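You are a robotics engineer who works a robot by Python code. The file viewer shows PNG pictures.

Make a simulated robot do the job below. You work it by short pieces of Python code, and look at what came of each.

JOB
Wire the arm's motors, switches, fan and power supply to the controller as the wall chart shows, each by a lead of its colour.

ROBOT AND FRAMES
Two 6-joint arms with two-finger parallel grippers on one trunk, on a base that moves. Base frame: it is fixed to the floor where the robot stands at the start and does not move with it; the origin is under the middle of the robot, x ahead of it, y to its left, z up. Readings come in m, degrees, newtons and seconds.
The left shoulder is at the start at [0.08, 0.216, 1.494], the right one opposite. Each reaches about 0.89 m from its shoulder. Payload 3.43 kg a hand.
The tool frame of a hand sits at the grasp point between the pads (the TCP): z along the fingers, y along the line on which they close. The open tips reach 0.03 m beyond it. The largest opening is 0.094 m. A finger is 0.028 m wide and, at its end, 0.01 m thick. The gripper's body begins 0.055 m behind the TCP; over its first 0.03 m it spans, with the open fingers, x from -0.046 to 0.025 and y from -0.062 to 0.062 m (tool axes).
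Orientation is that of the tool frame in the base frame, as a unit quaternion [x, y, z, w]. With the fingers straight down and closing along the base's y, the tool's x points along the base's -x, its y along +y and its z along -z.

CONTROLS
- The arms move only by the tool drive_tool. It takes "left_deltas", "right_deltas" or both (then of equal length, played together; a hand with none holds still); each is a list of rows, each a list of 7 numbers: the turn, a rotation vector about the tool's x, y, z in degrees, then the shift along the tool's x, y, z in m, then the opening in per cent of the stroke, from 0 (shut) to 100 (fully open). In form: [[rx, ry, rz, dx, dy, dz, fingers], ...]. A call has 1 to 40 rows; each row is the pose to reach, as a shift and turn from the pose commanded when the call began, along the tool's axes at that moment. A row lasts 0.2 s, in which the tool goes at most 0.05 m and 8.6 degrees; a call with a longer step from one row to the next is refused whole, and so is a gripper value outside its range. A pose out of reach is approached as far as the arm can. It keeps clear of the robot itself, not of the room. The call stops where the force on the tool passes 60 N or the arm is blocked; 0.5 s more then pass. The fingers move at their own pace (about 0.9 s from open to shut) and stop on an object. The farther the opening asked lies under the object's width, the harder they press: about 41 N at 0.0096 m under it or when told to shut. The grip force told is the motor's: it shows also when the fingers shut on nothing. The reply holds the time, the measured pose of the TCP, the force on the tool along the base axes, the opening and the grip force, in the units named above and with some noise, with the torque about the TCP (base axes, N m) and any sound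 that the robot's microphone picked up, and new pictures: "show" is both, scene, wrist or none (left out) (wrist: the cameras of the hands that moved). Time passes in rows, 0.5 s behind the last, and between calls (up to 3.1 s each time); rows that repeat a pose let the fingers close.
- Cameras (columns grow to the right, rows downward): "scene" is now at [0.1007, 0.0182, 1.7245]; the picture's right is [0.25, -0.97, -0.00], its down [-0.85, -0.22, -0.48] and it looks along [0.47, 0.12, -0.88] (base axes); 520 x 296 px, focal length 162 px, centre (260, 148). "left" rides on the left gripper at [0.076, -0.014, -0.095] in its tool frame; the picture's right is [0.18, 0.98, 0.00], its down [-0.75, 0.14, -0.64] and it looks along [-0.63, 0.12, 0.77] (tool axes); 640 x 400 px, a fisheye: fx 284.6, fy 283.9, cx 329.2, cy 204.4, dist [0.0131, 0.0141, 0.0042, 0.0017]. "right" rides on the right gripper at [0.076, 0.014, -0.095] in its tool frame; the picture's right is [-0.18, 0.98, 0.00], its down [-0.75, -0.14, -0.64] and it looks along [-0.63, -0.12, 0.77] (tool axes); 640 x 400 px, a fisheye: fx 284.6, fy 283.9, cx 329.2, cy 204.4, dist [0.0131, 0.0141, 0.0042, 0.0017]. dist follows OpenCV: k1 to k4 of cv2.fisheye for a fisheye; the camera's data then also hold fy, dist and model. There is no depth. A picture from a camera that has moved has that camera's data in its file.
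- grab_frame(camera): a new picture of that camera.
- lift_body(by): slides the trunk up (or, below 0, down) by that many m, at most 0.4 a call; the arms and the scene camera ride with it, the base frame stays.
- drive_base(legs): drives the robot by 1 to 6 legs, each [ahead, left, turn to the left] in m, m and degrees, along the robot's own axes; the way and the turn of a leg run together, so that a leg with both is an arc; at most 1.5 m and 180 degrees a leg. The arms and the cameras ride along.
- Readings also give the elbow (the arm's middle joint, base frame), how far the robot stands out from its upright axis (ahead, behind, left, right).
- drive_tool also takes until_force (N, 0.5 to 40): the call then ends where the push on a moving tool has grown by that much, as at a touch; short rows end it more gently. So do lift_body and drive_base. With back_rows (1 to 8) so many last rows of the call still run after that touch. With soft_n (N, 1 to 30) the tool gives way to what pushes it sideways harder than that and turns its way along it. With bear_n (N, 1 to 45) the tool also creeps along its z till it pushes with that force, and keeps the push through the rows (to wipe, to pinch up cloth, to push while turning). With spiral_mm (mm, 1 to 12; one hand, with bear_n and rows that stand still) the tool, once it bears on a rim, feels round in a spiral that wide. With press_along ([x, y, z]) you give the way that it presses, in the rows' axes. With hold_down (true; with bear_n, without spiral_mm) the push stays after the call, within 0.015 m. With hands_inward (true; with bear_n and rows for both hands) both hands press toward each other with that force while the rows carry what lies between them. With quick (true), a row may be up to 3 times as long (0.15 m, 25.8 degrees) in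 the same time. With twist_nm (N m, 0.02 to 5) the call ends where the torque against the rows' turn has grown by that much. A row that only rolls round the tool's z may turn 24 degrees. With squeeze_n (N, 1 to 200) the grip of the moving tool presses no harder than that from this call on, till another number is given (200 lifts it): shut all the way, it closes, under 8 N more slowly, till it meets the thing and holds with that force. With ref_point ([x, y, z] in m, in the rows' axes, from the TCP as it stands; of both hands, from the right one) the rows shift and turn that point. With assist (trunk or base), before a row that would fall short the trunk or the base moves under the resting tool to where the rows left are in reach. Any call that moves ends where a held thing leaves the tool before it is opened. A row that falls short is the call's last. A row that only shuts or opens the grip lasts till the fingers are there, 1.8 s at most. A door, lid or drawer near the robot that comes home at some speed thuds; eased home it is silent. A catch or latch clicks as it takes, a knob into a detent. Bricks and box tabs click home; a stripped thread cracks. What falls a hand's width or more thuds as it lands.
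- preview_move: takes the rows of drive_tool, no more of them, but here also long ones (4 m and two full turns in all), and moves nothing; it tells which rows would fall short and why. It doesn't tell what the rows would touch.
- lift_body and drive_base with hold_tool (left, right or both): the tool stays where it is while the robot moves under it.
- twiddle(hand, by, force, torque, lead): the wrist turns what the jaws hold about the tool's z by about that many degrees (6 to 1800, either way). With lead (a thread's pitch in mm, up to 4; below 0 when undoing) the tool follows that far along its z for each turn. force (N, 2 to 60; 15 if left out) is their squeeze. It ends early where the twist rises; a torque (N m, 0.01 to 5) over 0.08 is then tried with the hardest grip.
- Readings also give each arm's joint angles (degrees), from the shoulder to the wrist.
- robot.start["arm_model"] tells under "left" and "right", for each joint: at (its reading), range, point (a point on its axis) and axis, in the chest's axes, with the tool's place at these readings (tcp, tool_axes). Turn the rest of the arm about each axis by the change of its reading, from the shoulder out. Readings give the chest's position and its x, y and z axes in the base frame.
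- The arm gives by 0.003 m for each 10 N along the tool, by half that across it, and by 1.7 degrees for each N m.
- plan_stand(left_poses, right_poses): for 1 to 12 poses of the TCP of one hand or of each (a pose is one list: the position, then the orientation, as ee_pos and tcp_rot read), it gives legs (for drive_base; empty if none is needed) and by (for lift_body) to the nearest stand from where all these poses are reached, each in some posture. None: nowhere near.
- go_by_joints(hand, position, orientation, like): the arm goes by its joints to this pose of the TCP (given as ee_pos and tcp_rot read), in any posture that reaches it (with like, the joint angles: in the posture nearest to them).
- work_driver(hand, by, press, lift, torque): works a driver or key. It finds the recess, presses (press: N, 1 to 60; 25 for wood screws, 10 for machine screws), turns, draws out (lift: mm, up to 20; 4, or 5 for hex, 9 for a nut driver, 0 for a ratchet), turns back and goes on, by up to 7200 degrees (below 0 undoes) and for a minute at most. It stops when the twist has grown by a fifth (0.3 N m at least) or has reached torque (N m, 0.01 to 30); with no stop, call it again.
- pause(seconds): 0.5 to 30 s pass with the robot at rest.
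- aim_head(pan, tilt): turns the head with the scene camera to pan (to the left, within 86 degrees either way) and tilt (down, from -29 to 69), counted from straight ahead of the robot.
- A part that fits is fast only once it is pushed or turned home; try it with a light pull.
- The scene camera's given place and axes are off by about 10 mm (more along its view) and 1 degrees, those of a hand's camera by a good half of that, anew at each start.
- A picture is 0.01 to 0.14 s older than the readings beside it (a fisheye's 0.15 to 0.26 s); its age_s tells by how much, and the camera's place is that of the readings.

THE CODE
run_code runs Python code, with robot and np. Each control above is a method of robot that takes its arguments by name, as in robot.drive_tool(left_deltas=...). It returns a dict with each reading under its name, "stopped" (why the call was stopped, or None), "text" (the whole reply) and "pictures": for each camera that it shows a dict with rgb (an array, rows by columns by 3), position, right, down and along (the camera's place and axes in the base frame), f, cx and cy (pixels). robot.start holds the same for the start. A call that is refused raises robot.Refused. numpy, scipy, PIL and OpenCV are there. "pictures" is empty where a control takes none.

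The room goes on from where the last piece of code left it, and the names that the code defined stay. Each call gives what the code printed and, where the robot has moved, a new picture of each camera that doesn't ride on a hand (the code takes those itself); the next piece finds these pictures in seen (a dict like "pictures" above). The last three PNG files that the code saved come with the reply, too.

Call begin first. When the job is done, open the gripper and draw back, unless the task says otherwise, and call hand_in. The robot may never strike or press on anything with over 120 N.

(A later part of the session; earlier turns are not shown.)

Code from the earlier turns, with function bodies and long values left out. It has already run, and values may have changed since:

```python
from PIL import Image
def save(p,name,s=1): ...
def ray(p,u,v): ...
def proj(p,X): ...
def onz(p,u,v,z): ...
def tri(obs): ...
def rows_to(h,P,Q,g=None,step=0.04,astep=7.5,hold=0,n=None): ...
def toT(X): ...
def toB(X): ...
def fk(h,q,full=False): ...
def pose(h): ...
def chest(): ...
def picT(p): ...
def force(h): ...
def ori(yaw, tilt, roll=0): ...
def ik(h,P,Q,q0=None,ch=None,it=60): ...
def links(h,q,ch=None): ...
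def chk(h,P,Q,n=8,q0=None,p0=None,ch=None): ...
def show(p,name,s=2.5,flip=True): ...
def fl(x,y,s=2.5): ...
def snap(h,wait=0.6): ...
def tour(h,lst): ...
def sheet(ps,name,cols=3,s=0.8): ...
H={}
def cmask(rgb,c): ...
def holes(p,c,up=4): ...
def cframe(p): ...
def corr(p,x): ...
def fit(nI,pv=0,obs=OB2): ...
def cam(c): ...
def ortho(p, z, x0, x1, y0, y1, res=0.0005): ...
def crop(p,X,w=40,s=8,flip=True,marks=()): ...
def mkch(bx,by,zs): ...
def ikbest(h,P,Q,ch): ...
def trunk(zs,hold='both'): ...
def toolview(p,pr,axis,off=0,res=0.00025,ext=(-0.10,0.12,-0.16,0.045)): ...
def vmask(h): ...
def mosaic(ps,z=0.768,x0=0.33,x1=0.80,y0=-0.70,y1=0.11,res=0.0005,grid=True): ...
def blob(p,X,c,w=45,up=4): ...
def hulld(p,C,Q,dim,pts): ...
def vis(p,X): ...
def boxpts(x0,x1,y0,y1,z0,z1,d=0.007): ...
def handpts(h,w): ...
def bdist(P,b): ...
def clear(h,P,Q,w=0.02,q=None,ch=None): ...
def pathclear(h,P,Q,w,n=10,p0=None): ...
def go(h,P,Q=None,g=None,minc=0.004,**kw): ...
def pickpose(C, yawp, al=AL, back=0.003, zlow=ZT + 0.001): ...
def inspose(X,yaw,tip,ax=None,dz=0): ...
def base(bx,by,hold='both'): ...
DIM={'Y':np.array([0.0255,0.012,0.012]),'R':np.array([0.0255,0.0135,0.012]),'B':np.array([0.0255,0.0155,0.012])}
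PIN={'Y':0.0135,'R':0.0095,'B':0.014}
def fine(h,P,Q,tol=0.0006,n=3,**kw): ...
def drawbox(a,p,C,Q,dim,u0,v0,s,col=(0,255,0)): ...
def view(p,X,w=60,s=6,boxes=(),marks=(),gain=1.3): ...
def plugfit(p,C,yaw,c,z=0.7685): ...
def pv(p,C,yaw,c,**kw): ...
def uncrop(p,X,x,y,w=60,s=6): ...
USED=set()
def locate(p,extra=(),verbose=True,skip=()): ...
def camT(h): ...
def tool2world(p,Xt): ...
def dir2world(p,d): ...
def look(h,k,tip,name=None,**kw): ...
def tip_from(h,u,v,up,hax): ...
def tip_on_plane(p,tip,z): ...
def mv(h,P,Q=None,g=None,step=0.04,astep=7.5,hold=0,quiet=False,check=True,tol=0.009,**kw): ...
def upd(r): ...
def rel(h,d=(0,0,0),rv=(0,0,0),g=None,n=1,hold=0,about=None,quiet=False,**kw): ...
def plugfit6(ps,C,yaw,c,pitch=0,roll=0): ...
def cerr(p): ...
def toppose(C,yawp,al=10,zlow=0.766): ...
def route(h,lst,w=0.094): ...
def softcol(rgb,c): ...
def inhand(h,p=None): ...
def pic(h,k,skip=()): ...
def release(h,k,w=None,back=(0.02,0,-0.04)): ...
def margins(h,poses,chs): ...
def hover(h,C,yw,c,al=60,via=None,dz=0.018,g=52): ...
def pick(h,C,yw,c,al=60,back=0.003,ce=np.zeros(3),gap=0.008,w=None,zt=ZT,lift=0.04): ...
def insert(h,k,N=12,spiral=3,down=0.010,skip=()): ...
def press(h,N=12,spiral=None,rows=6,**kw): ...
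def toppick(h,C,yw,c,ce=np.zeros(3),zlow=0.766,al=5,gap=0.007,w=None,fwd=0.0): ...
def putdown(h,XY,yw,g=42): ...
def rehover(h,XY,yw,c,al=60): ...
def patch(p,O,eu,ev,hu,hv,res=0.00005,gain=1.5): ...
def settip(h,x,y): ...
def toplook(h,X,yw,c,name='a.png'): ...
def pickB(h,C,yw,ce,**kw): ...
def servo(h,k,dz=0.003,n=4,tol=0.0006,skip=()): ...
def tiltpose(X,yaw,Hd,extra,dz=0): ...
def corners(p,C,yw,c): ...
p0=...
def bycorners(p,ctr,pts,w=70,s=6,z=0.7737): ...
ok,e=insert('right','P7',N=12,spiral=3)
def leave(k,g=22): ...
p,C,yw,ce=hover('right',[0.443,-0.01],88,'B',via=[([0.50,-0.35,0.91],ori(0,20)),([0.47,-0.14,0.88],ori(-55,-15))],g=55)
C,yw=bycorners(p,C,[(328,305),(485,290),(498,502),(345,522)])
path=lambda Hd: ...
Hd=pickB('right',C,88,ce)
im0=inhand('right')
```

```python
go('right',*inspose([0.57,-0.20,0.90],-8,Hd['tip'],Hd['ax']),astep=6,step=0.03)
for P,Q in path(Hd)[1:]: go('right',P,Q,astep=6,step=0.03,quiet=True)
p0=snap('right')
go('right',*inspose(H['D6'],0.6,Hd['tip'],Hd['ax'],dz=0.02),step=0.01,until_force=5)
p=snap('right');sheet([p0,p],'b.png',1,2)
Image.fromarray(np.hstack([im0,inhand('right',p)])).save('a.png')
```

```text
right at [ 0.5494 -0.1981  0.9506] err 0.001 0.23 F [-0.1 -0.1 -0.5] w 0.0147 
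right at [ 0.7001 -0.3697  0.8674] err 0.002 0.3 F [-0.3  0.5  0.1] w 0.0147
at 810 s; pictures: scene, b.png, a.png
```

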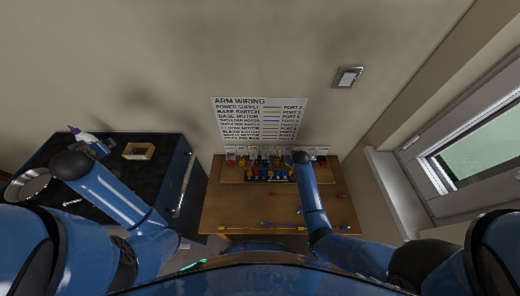

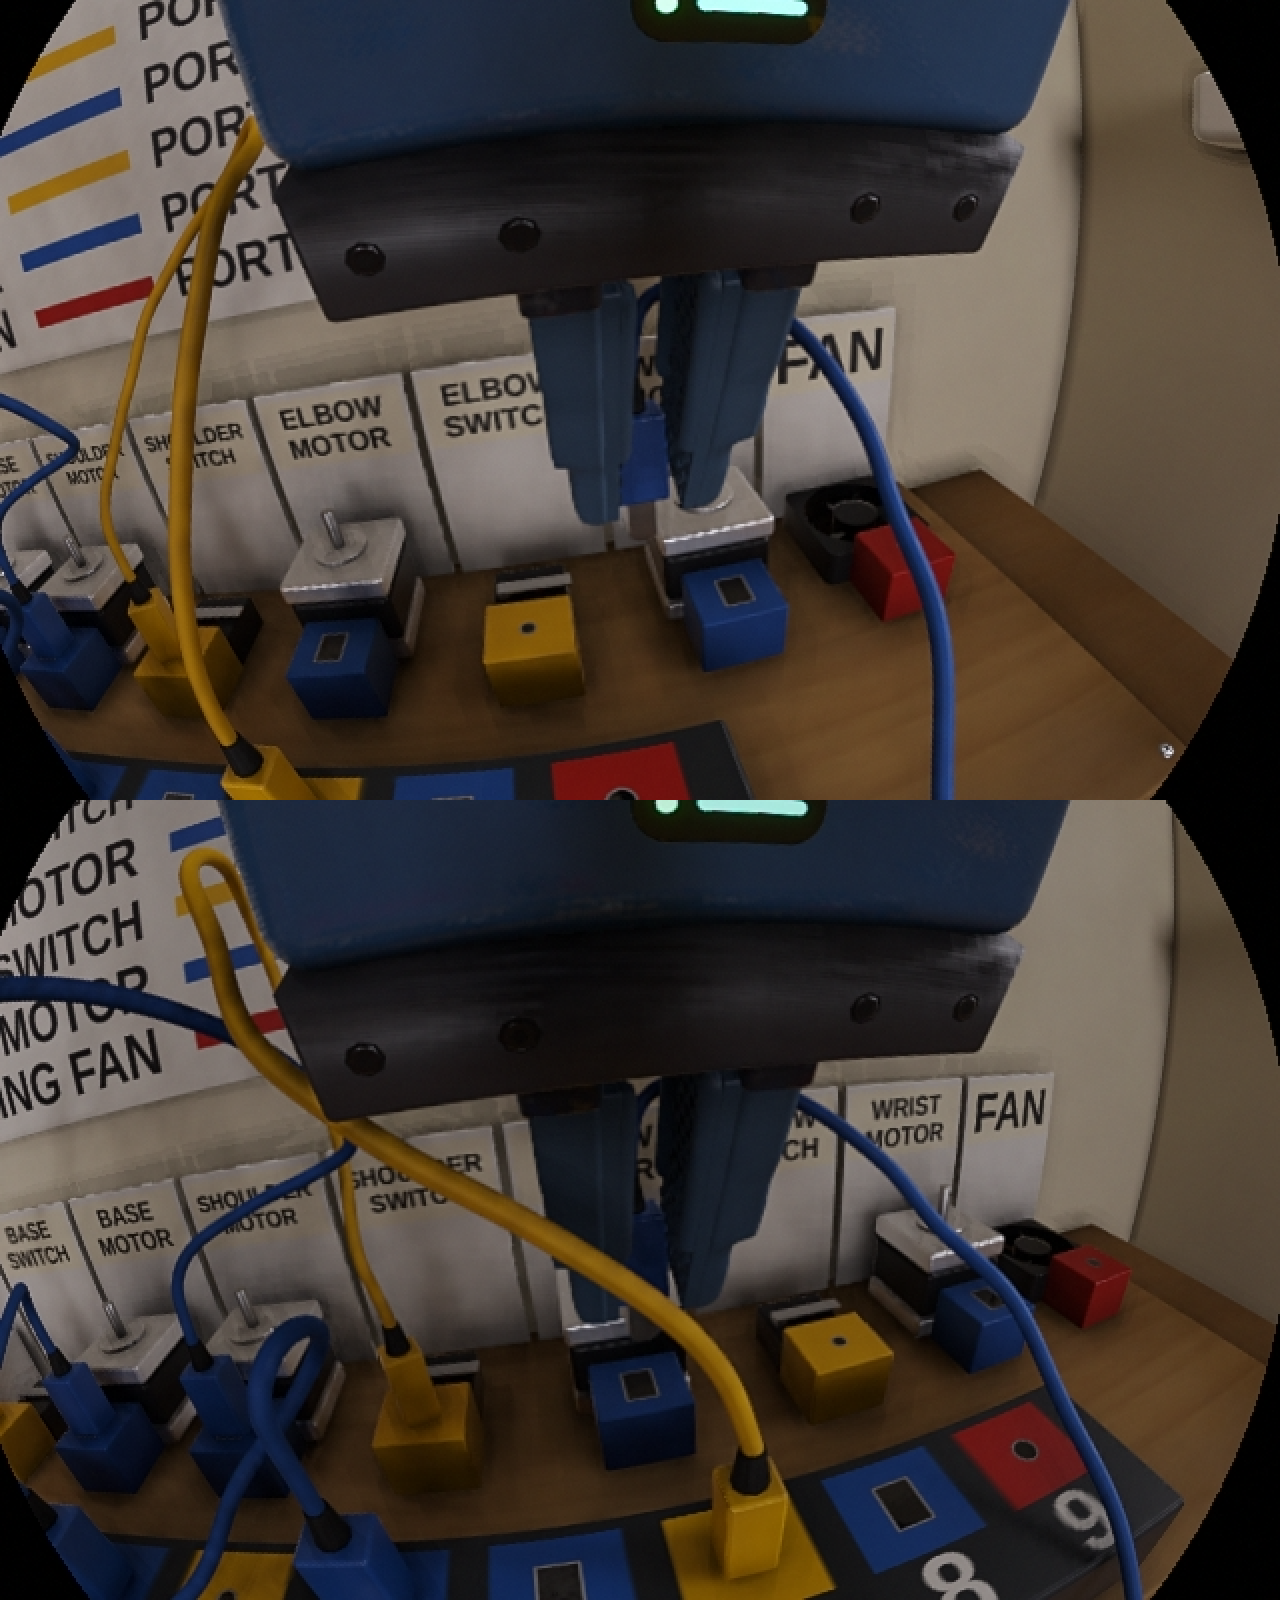

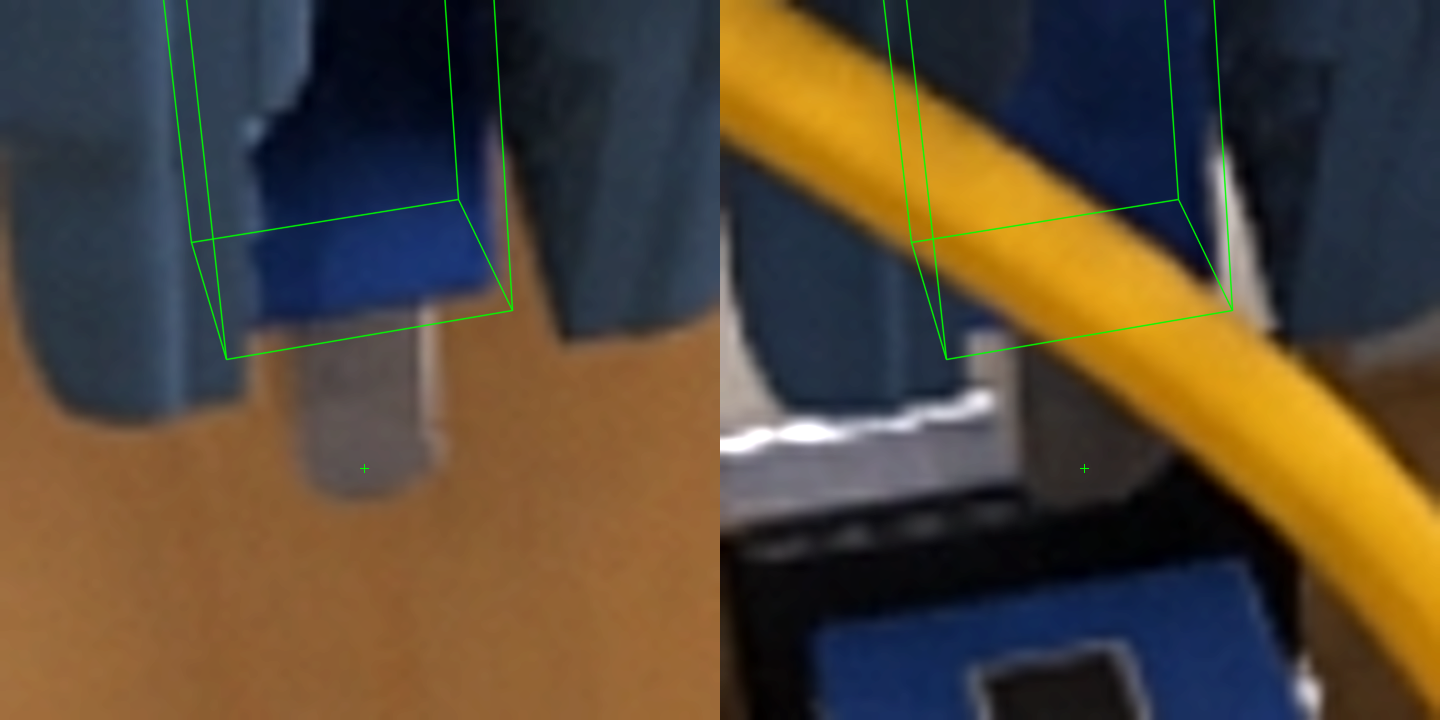

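```python
settip('right',372,499)
ok,e=insert('right','D6',N=14,spiral=2)
if ok:
    rel('right',g=25,hold=3);USED.add('D6')
    rel('right',[-0.02,0,0.03],n=4,until_force=5)
    rel('right',[-0.015,-0.015,0.05],n=4,until_force=5)
    rel('right',[-0.03,-0.10,0.0],n=6,until_force=5)
    p0=snap('right')
    go('right',[0.53,-0.47,0.92],ori(0,10),step=0.03)
    rel('right',g=100,hold=2,quiet=True)
    pA=locate(snap('right'));sheet([p0,pA],'b.png',1,2)
```

```text
tip [0.0063 0.0005 0.0523]
locate ['D7', 'P9', 'D9', 'D6', 'P8', 'D8'] shift [ 0.3 -0.9  1.8] rot [ 0.12 -0.    0.06] res 0.24
  tip-hole [-1.  -1.8 22.3]
  tip-hole [ 1.5 -0.8  9.1]
  tip-hole [-0.7 -0.7  2.4]
  tip-hole [-0.6  0.4  3.3]
  tip-hole [-0.2 -0.1  2.6]
tip-hole [-0.3 -0.1  2.6]
right moved [-0.6 -2.1 -8.5] F [0.1 0.2 3.2] w 0.0147 
tip-hole [-0.4  0.  -6.1]
   >> heard: snap
press moved [-0.   2.5 -7.6] F [-0.5 -1.1  3.8] w 0.0147 stopped in row 6 (right hand): it sank and bears again, or is held from two sides; the com
tip-hole [  0.    0.1 -12.6]
SNAP
right moved [-0.3 -1.  -0.5] F [-0.4  0.3  0.2] w 0.0238 
right moved [-20.5   0.3  31.1] F [-0.   0.1  0.7] w 0.0238 
right moved [-14.3 -14.7  48. ] F [ 0.3 -0.5  0.4] w 0.0238 
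right moved [-28.7 -99.    1. ] F [ 0.   0.4 -0.1] w 0.0238 
right at [ 0.5285 -0.4714  0.9204] err 0.0021 0.44 F [-1.9  0.2  0. ] w 0.0238 
locate ['P8'] shift [ 0.2 -0.3  0.1] rot [-0.03 -0.03  0.  ] res 0.01
at 836 s; pictures: scene, a.png, b.png
```

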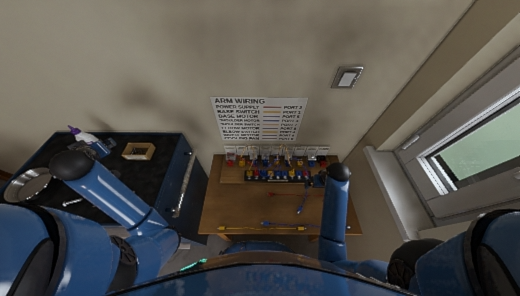

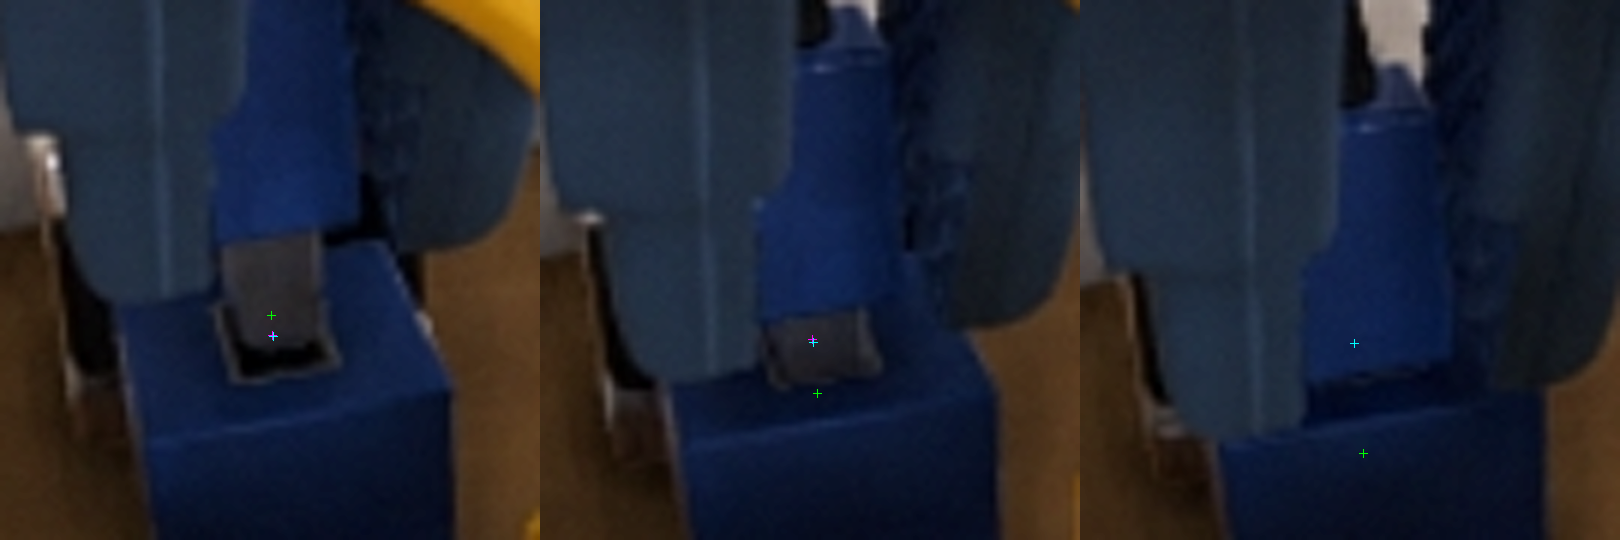

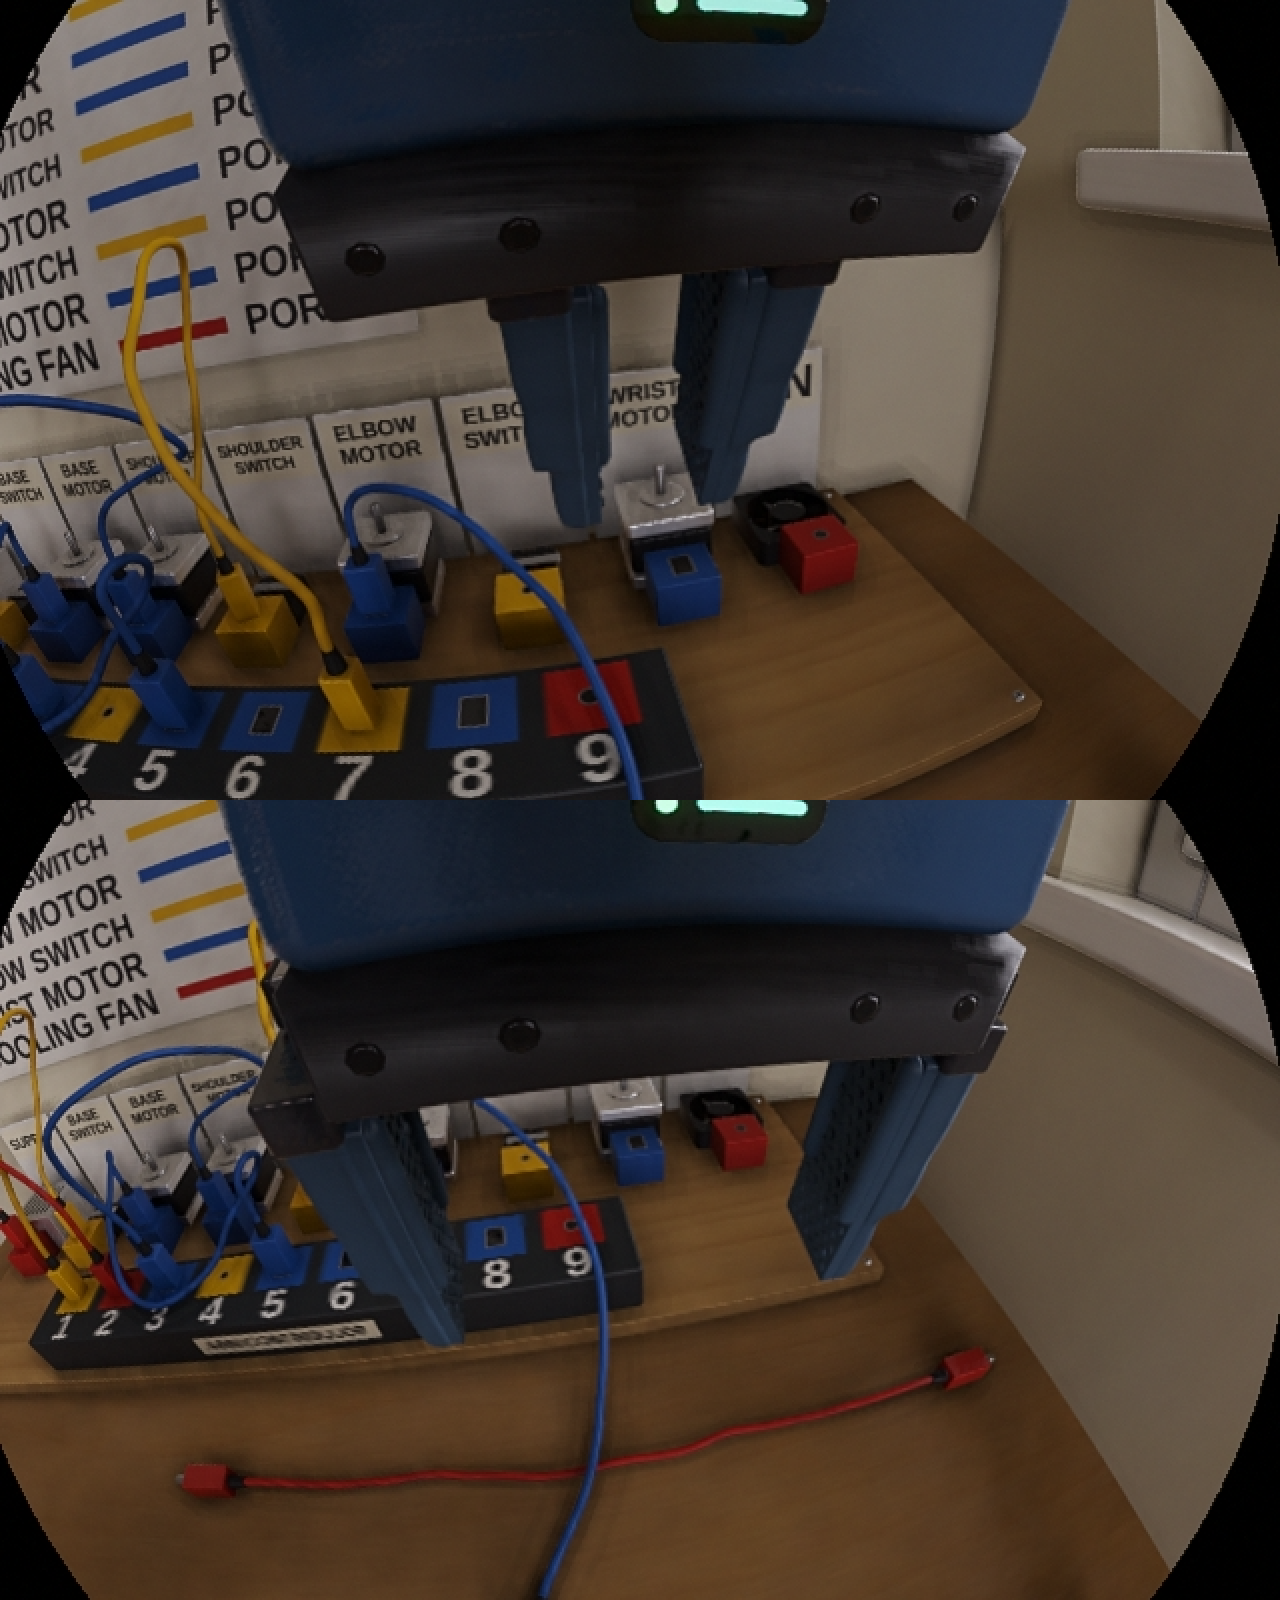

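```python
trunk(1.45)
X=onz(pA,*fl(535,798,2),0.766);print(X)
go('right',[0.46,-0.42,0.86],ori(-25,-10),g=70)
p=locate(snap('right'));show(p,'b.png',2)
```

```text
trunk None [ 0.1207 -0.1995  1.4475] [0.5417 0.3816 1.1663] [ 0.5294 -0.4713  0.9204]
[ 0.4797 -0.4175  0.766 ]
right at [ 0.4601 -0.4203  0.86  ] err 0.0003 0.34 F [0.2 0.9 0. ] w 0.0662 
locate ['P4', 'P6'] shift [-0.2 -0.8 -1.6] rot [ 0.04 -0.23 -0.05] res 0.08
at 840 s; pictures: scene, b.png
```

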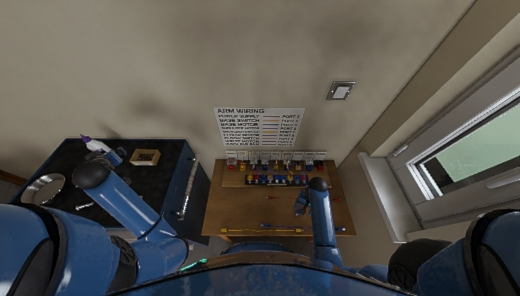

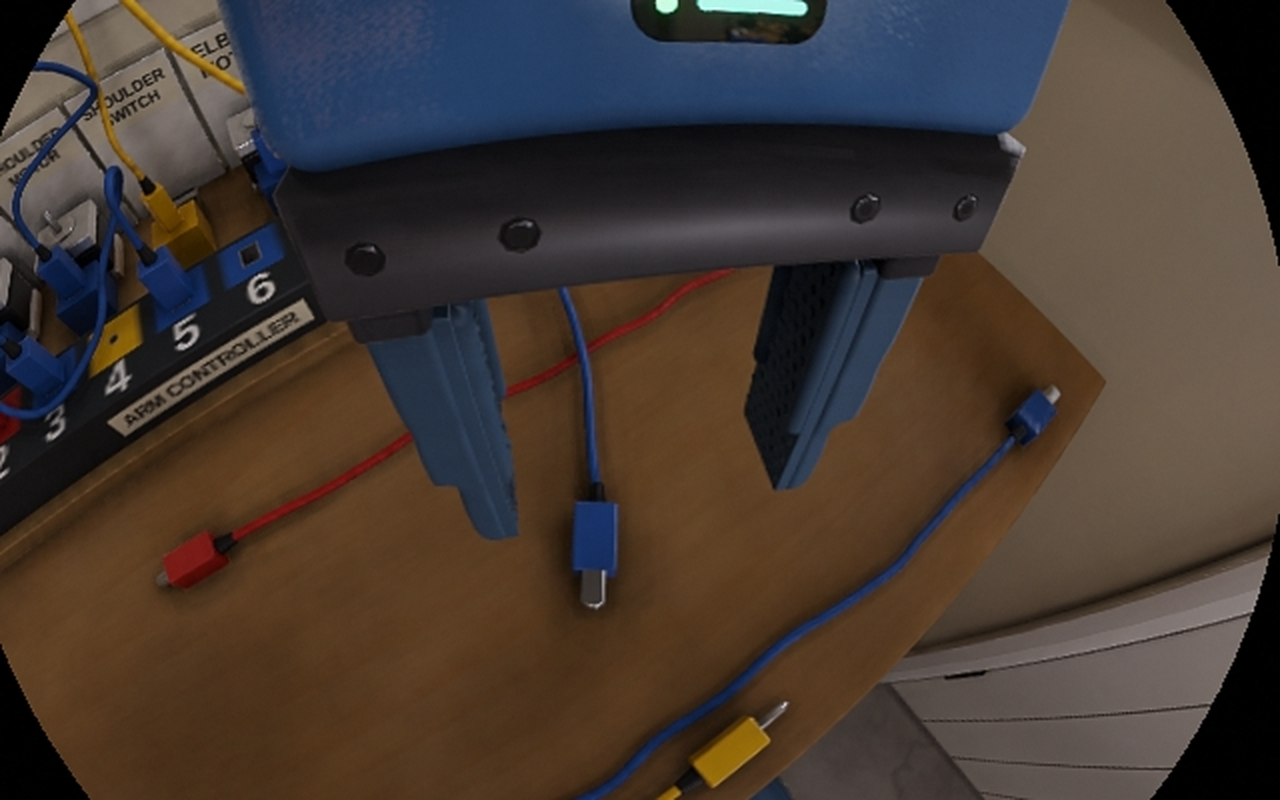

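```python
p=locate(snap('right'));show(p,'a.png',2)
print(pose('right')[0],DIM,PIN)
```

```text
locate ['P4', 'P6'] shift [-0.3 -0.9 -1.4] rot [ 0.04 -0.22 -0.05] res 0.06
[ 0.4604 -0.4205  0.8604] {'Y': array([0.0255, 0.012 , 0.012 ]), 'R': array([0.0255, 0.013 , 0.0125]), 'B': array([0.0255, 0.016 , 0.013 ])} {'Y': 0.0135, 'R': 0.0095, 'B': 0.0135}
at 840 s; pictures: scene, a.png
```

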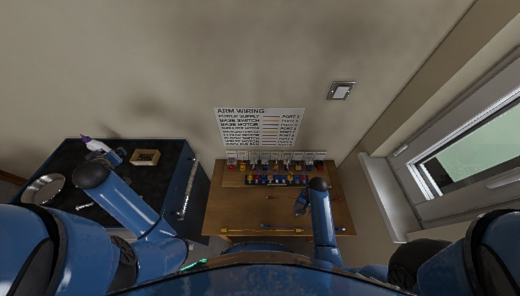

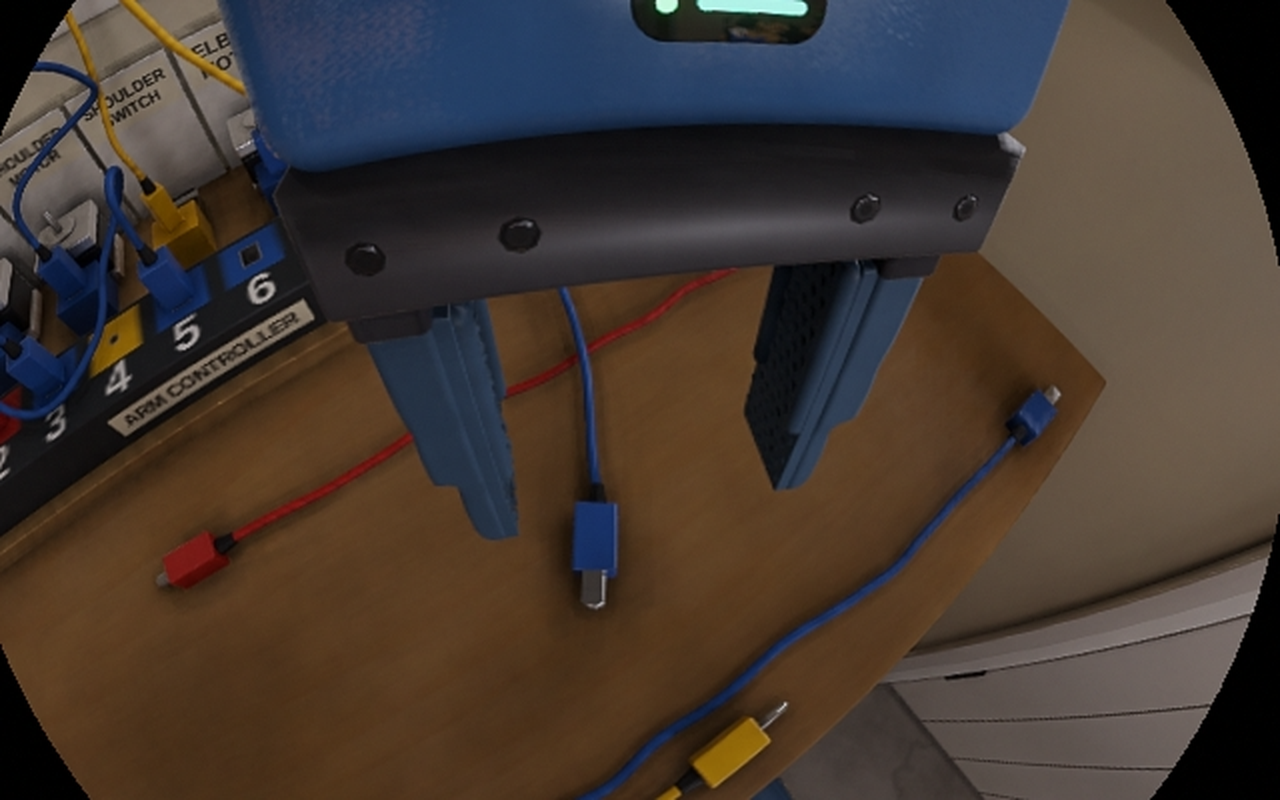

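```python
X=onz(p,*fl(595,537,2),0.7685);print(X)
C,yw=plugfit(p,X,150,'B')
p,C,yw,ce=toplook('right',C,yw,'B');print(ce)
```

```text
[ 0.462  -0.4084  0.7685]
plug [ 0.4615 -0.4073  0.7685] 144.8 res 1.13
locate ['P4', 'P6'] shift [ 0.7 -0.7 -0.1] rot [-0.05 -0.05  0.09] res 0.04
plug [ 0.4615 -0.4072  0.7685] 142.5 res 0.93
[ 0.0018 -0.0012  0.0005]
at 842 s; pictures: scene, a.png
```

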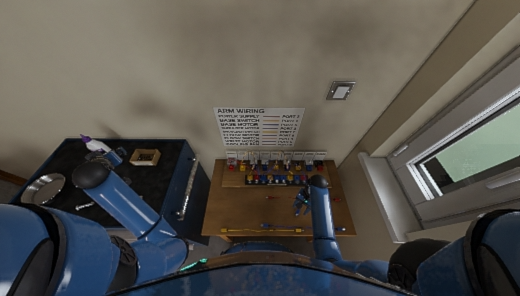

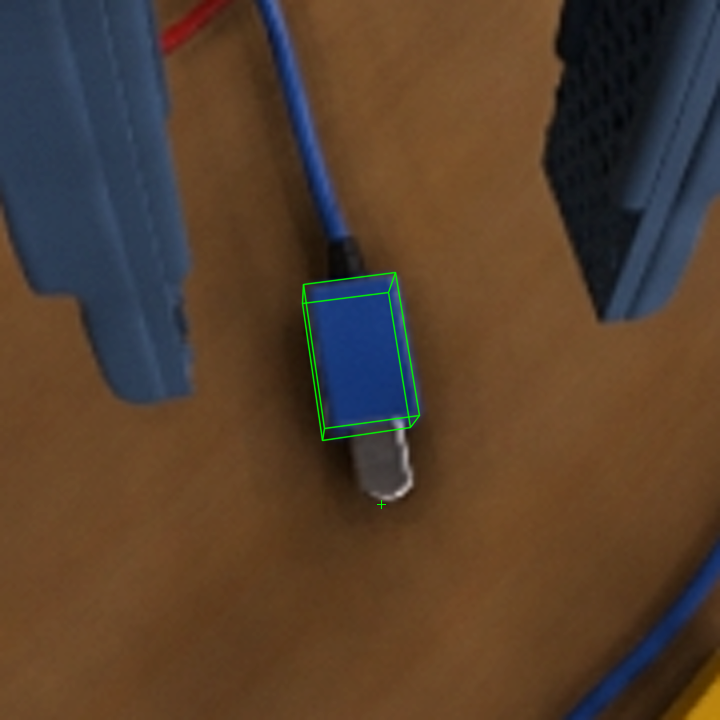

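```python
toppick('right',C,yw+1,'B',ce,zlow=0.765)
print(pose('right')[0],force('right'))
p=snap('right');show(p,'a.png',2)
```

```text
right at [ 0.4614 -0.4073  0.7947] err 0.0006 0.28 F [-0.6 -0.1 -0.1] w 0.0228 
dz -0.0014
right moved [-0.5  0.5  1.4] F [-1.2  0.2  1.8] w 0.0149 
[ 0.4615 -0.4075  0.8454] [ 1.6879 -0.6331 -0.3   ]
at 849 s; pictures: scene, a.png
```

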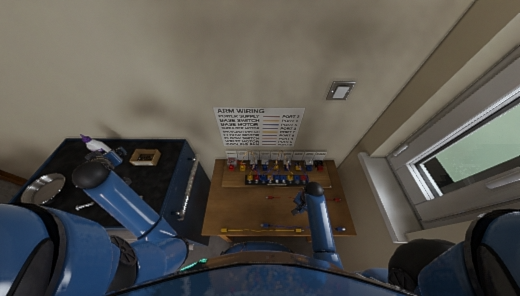

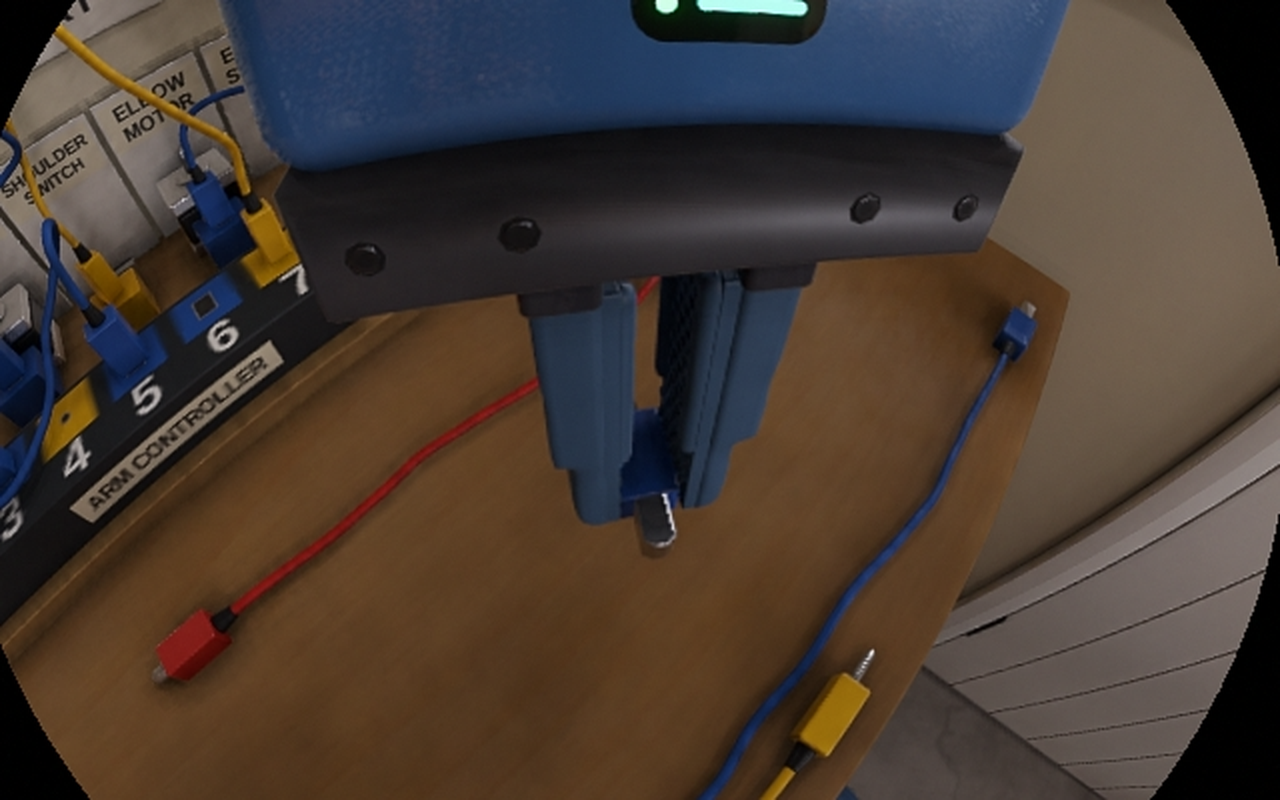

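```python
go('right',[0.475,-0.34,0.845],ori(-60,-5),quiet=True)
print(force('right'))
putdown('right',[0.48,-0.295],95,g=46)
p=snap('right');show(p,'a.png',2)
```

```text
[ 0.3064 -0.2571  0.1   ]
right moved [-0.9  1.1 -8.2] F [-1.   0.3  1.7] w 0.0146 stopped in row 5 (right hand): the force on the tool changed by as muc
down -0.0013
at 857 s; pictures: scene, a.png
```

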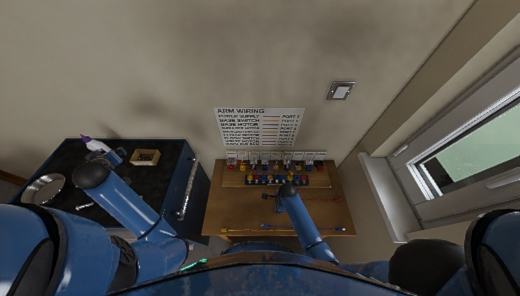

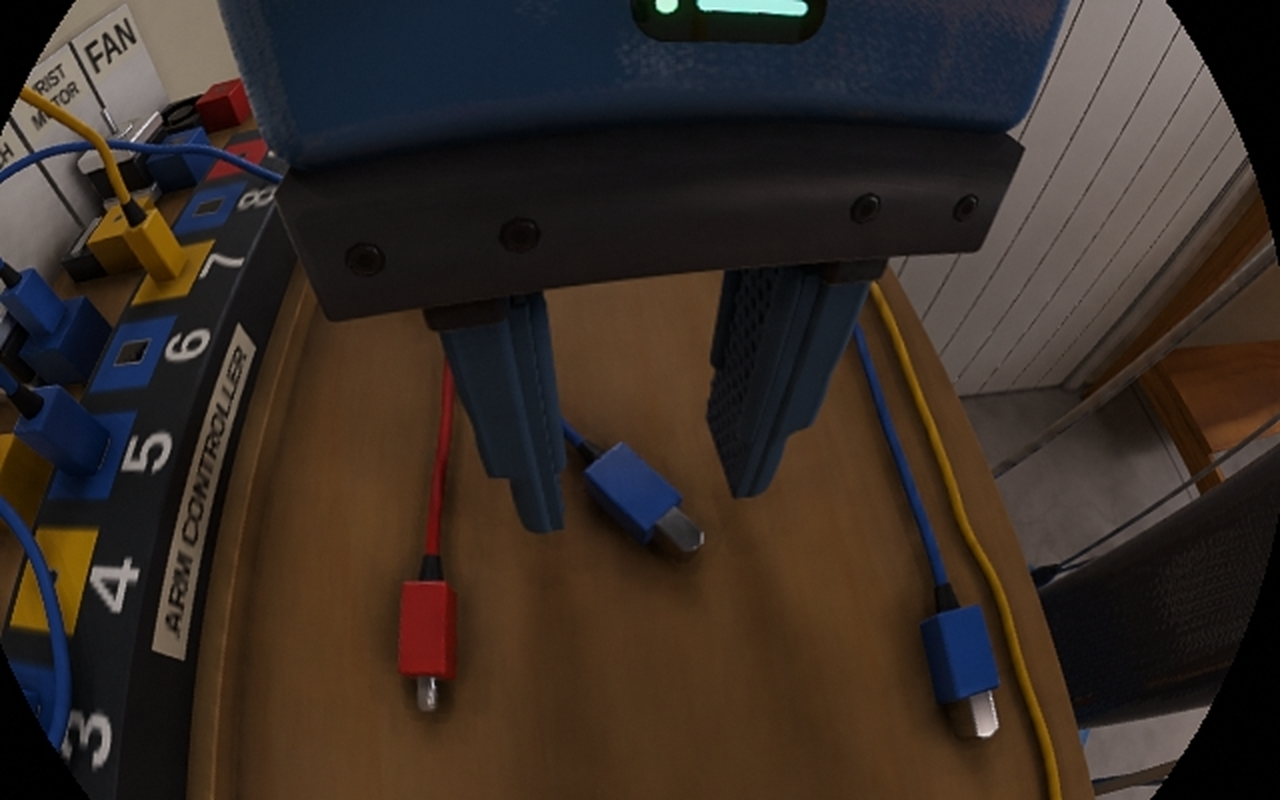

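```python
p=locate(p)
X=onz(p,*fl(633,490,2),0.7715);C,yw=plugfit(p,X,135,'B')
Image.fromarray(pv(p,C,yw,'B',w=70,s=6)).save('a.png')
for y in [105,115,120,125,130,135,140]:
    Pp,Qp=pickpose(C,y,60,zlow=0.7612);q,e,m=chk('right',Pp,Qp);print(y,q.round(0),round(e,4),round(m,1),clear('right',Pp+[0,0,0.004],Qp,0.03))
```

```text
locate ['P6', 'P8'] shift [0.1 0.  0.4] rot [ 0.04 -0.    0.05] res 0.05
plug [ 0.4817 -0.2942  0.7685] 129.1 res 1.51
105 [ 12.   9.   0.  47.  50. -93.  48.] 0.0001 21.7 [(0.0027, 'finger', 'table'), (0.0185, 'body', 'table'), (0.0598, 'wrist', 'table'), (0.1216, 'cam', 'ctrl')]
115 [  9.  16.   0.  37.  46. -95.  42.] 0.0001 19.7 [(0.0027, 'finger', 'table'), (0.0185, 'body', 'table'), (0.0437, 'wrist', 'ctrl'), (0.116, 'cam', 'ctrl')]
120 [  8.  21.   0.  29.  43. -95.  38.] 0.0001 18.9 [(0.0027, 'finger', 'table'), (0.0185, 'body', 'table'), (0.0359, 'wrist', 'ctrl'), (0.1138, 'cam', 'ctrl')]
125 [  6.  30.   0.  13.  41. -91.  30.] 0.0002 10.5 [(0.0027, 'finger', 'table'), (0.0185, 'body', 'table'), (0.0296, 'wrist', 'ctrl'), (0.1119, 'cam', 'ctrl')]
130 [  5.  33.   0.   7.  38. -90.  27.] 0.0114 4.8 [(0.0027, 'finger', 'table'), (0.0185, 'body', 'table'), (0.0249, 'wrist', 'ctrl'), (0.1103, 'cam', 'ctrl')]
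135 [  3.  36.   0.   2.  35. -90.  24.] 0.0166 -0.1 [(0.0027, 'finger', 'table'), (0.0149, 'body', 'ctrl'), (0.0218, 'wrist', 'ctrl'), (0.1091, 'cam', 'ctrl')]
140 [  1.  40.   0.  -4.  32. -89.  21.] 0.0217 -6.2 [(0.0027, 'finger', 'table'), (0.0104, 'body', 'ctrl'), (0.0202, 'wrist', 'ctrl'), (0.1082, 'cam', 'ctrl')]
at 857 s; pictures: a.png
```

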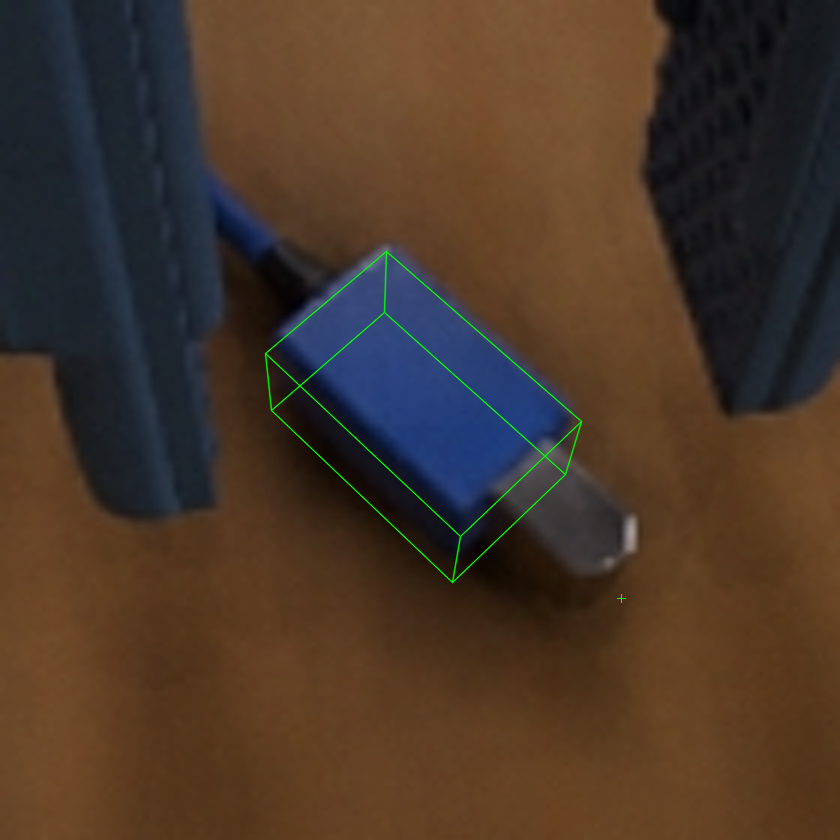

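```python
C,yw=bycorners(p,C,[(275,338),(392,243),(572,408),(462,512)])
rel('right',[0,0,0.012],n=2,g=55,quiet=True)
Pp,Qp=pickpose(C,115,60,zlow=0.7612)
print(route('right',[(Pp+[0,0,0.024],Qp)],w=0.052))
```

```text
corners [ 0.4812 -0.2964  0.7685] 128.4 len 0.0246
[ 0.49  -0.316  0.812] [  10.   12.    0.   50.   47. -101.   47.] 0.0001 14.0 (0.0211, 'finger', 'table')
True
at 858 s; pictures: scene
```

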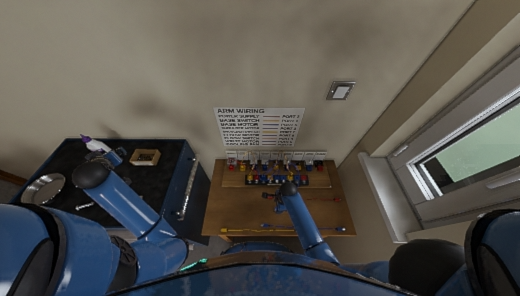

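```python
go('right',Pp+[0,0,0.026],Qp,astep=6,g=52,quiet=True)
trunk(1.41)
Pp,Qp=pickpose(C,123,60,zlow=0.7612)
go('right',Pp+[0,0,0.02],Qp,astep=6,quiet=True)
p=locate(snap('right'));C2,yw2=plugfit(p,C,yw,'B');ce=cerr(p);print(ce,force('right'),chk('right',Pp,Qp))
show(p,'b.png',2)
Image.fromarray(pv(p,C,yw,'B',w=70,s=6)).save('a.png')
```

```text
trunk None [ 0.1198 -0.2005  1.4109] [0.5418 0.3818 1.1675] [ 0.4896 -0.3172  0.8141]
locate ['P4', 'P6'] shift [ 0.3 -0.  -0.6] rot [-0.   -0.01  0.03] res 0.02
plug [ 0.4824 -0.2979  0.7685] 132.9 res 1.06
[ 0.0004 -0.0018  0.0001] [-0.4103 -0.1779 -1.    ] (array([   7.2011,   14.4137,    0.    ,   48.3158,   43.4553, -105.4253,
         44.8902]), 4.2014468642642835e-05, 6.278670260308573)
at 863 s; pictures: scene, b.png, a.png
```

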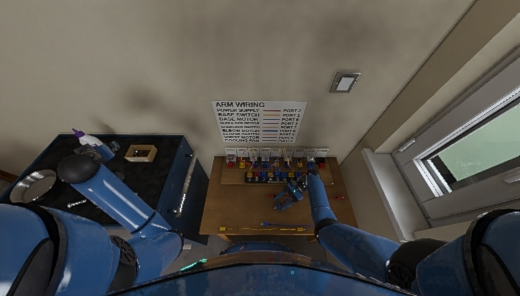

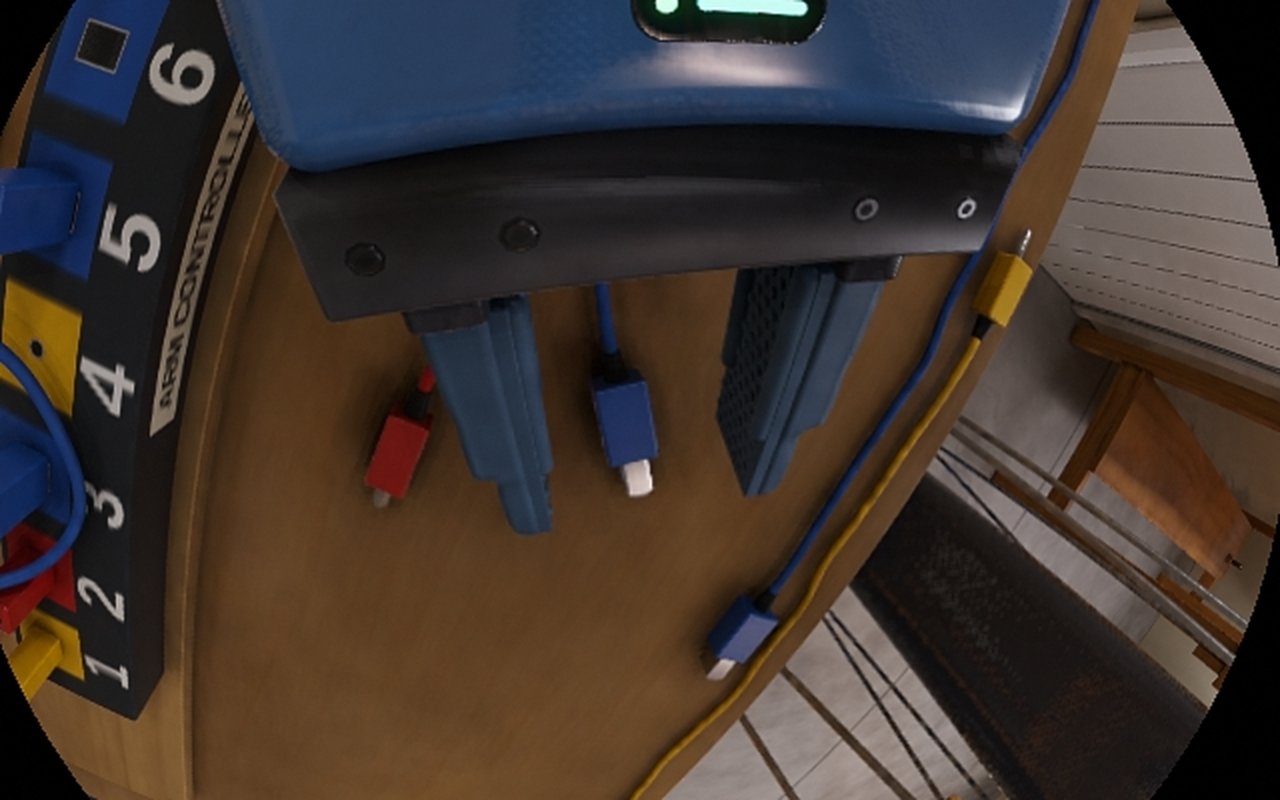

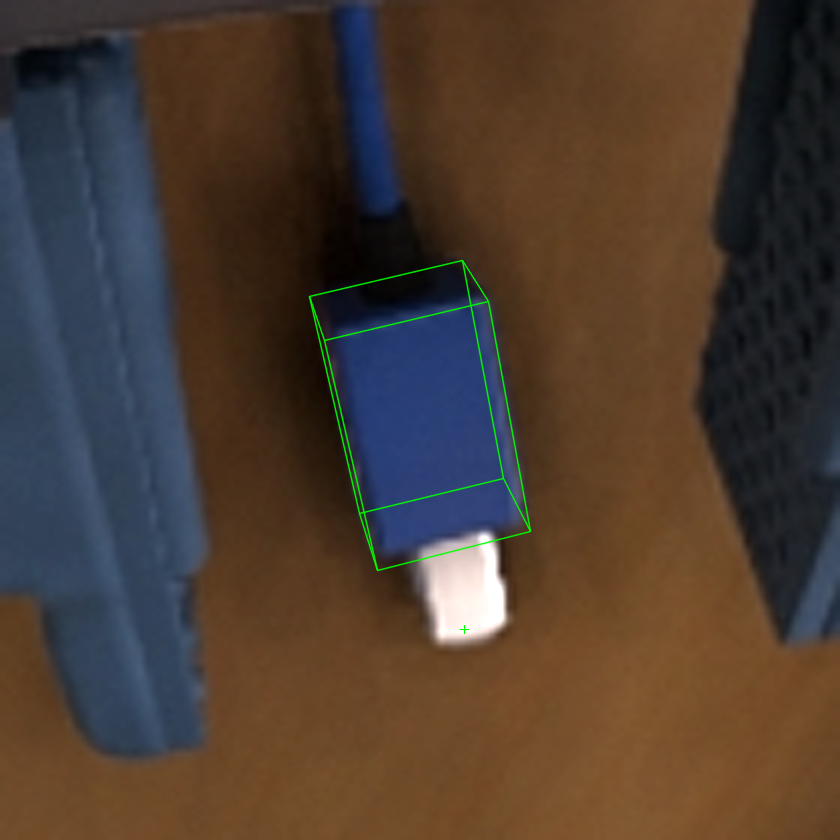

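```python
C,yw=bycorners(p,C,[(331,336),(484,297),(524,522),(382,560)])
Pp,Qp=pickpose(C,yw-3,60,zlow=0.7612)
print([chk('right',Pp+[0,0,d],Qp)[2] for d in (0,0.018,0.03)])
go('right',Pp+[0,0,0.018],Qp,quiet=True)
Hd=pickB('right',C,yw-3,ce,lift=0.025)
Image.fromarray(inhand('right')).save('a.png')
```

```text
corners [ 0.4811 -0.2967  0.7685] 128.3 len 0.025
[6.191369939830466, 5.478357199331768, 3.334219088931931]
right at [ 0.4943 -0.3145  0.7873] err 0.0027 0.2 F [-0.7  1.   0.4] w 0.0237 stopped in row 9 (right hand): the force on the tool changed by as muc
corner z 0.7602
right moved [-0.1 -0.2  0. ] F [-0.4  0.5  1.1] w 0.0148
at 871 s; pictures: scene, a.png
```

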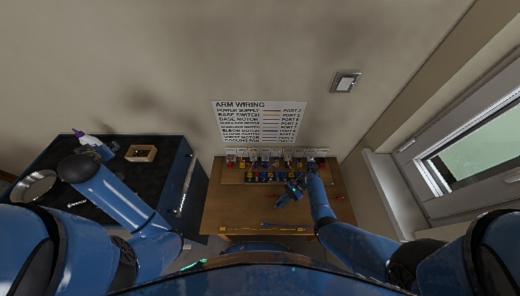

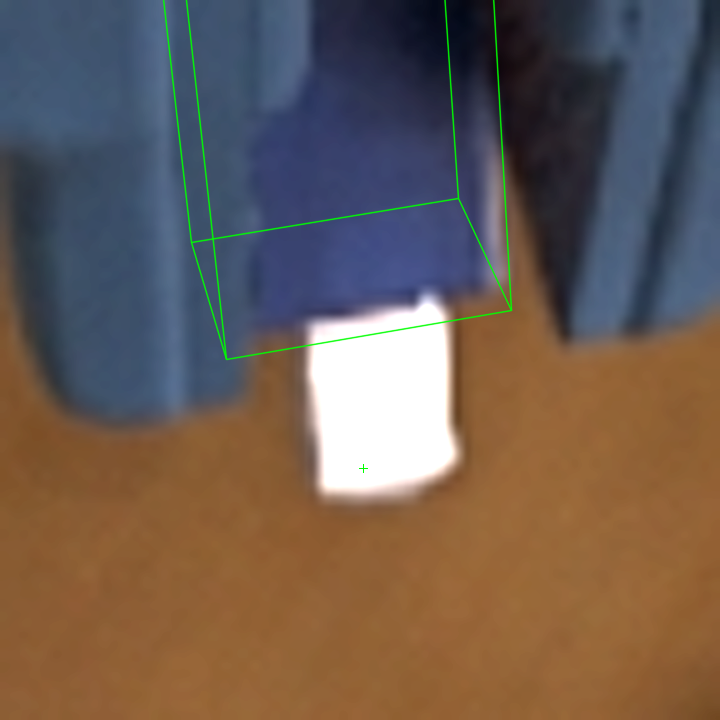

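```python
lst=[inspose([0.50,-0.33,0.82],-25,Hd['tip'],Hd['ax']),inspose([0.57,-0.42,0.84],-5,Hd['tip'],Hd['ax']),inspose(H['P8'],0.6,Hd['tip'],Hd['ax'],dz=0.02)]
print(route('right',lst,w=0.016))
```

```text
[ 0.481 -0.321  0.87 ] [-36. -19.   0. 114. -26. -81.  62.] 0.0002 5.6 (0.0256, 'finger', 'table')
[ 0.549 -0.418  0.89 ] [ -2. -17.   0. 116.  -4. -69.   7.] 0.0 30.2 (0.0765, 'finger', 'ctrl')
[ 0.628 -0.419  0.873] [  1.  -5.   0. 102.   1. -67.  -1.] 0.0002 32.5 (0.0373, 'finger', 'ctrl')
True
at 871 s; pictures: none, as the robot has not moved
```

```python
go('right',*lst[0]);go('right',*lst[1]);trunk(1.39)
p=locate(snap('right'));show(p,'b.png',2)
Image.fromarray(inhand('right',p)).save('a.png')
```

```text
right at [ 0.4817 -0.3189  0.8709] err 0.0025 0.37 F [-0.1 -0.3  0. ] w 0.0148 
right at [ 0.5503 -0.4191  0.8882] err 0.0024 0.12 F [0.3 0.5 0.3] w 0.0148 
trunk None [ 0.1206 -0.2007  1.3891] [0.5416 0.3818 1.1674] [ 0.5506 -0.4193  0.8888]
locate ['P4', 'P6'] shift [ 0.5  0.1 -0.4] rot [-0.01 -0.02 -0.06] res 0.06
at 877 s; pictures: scene, b.png, a.png
```

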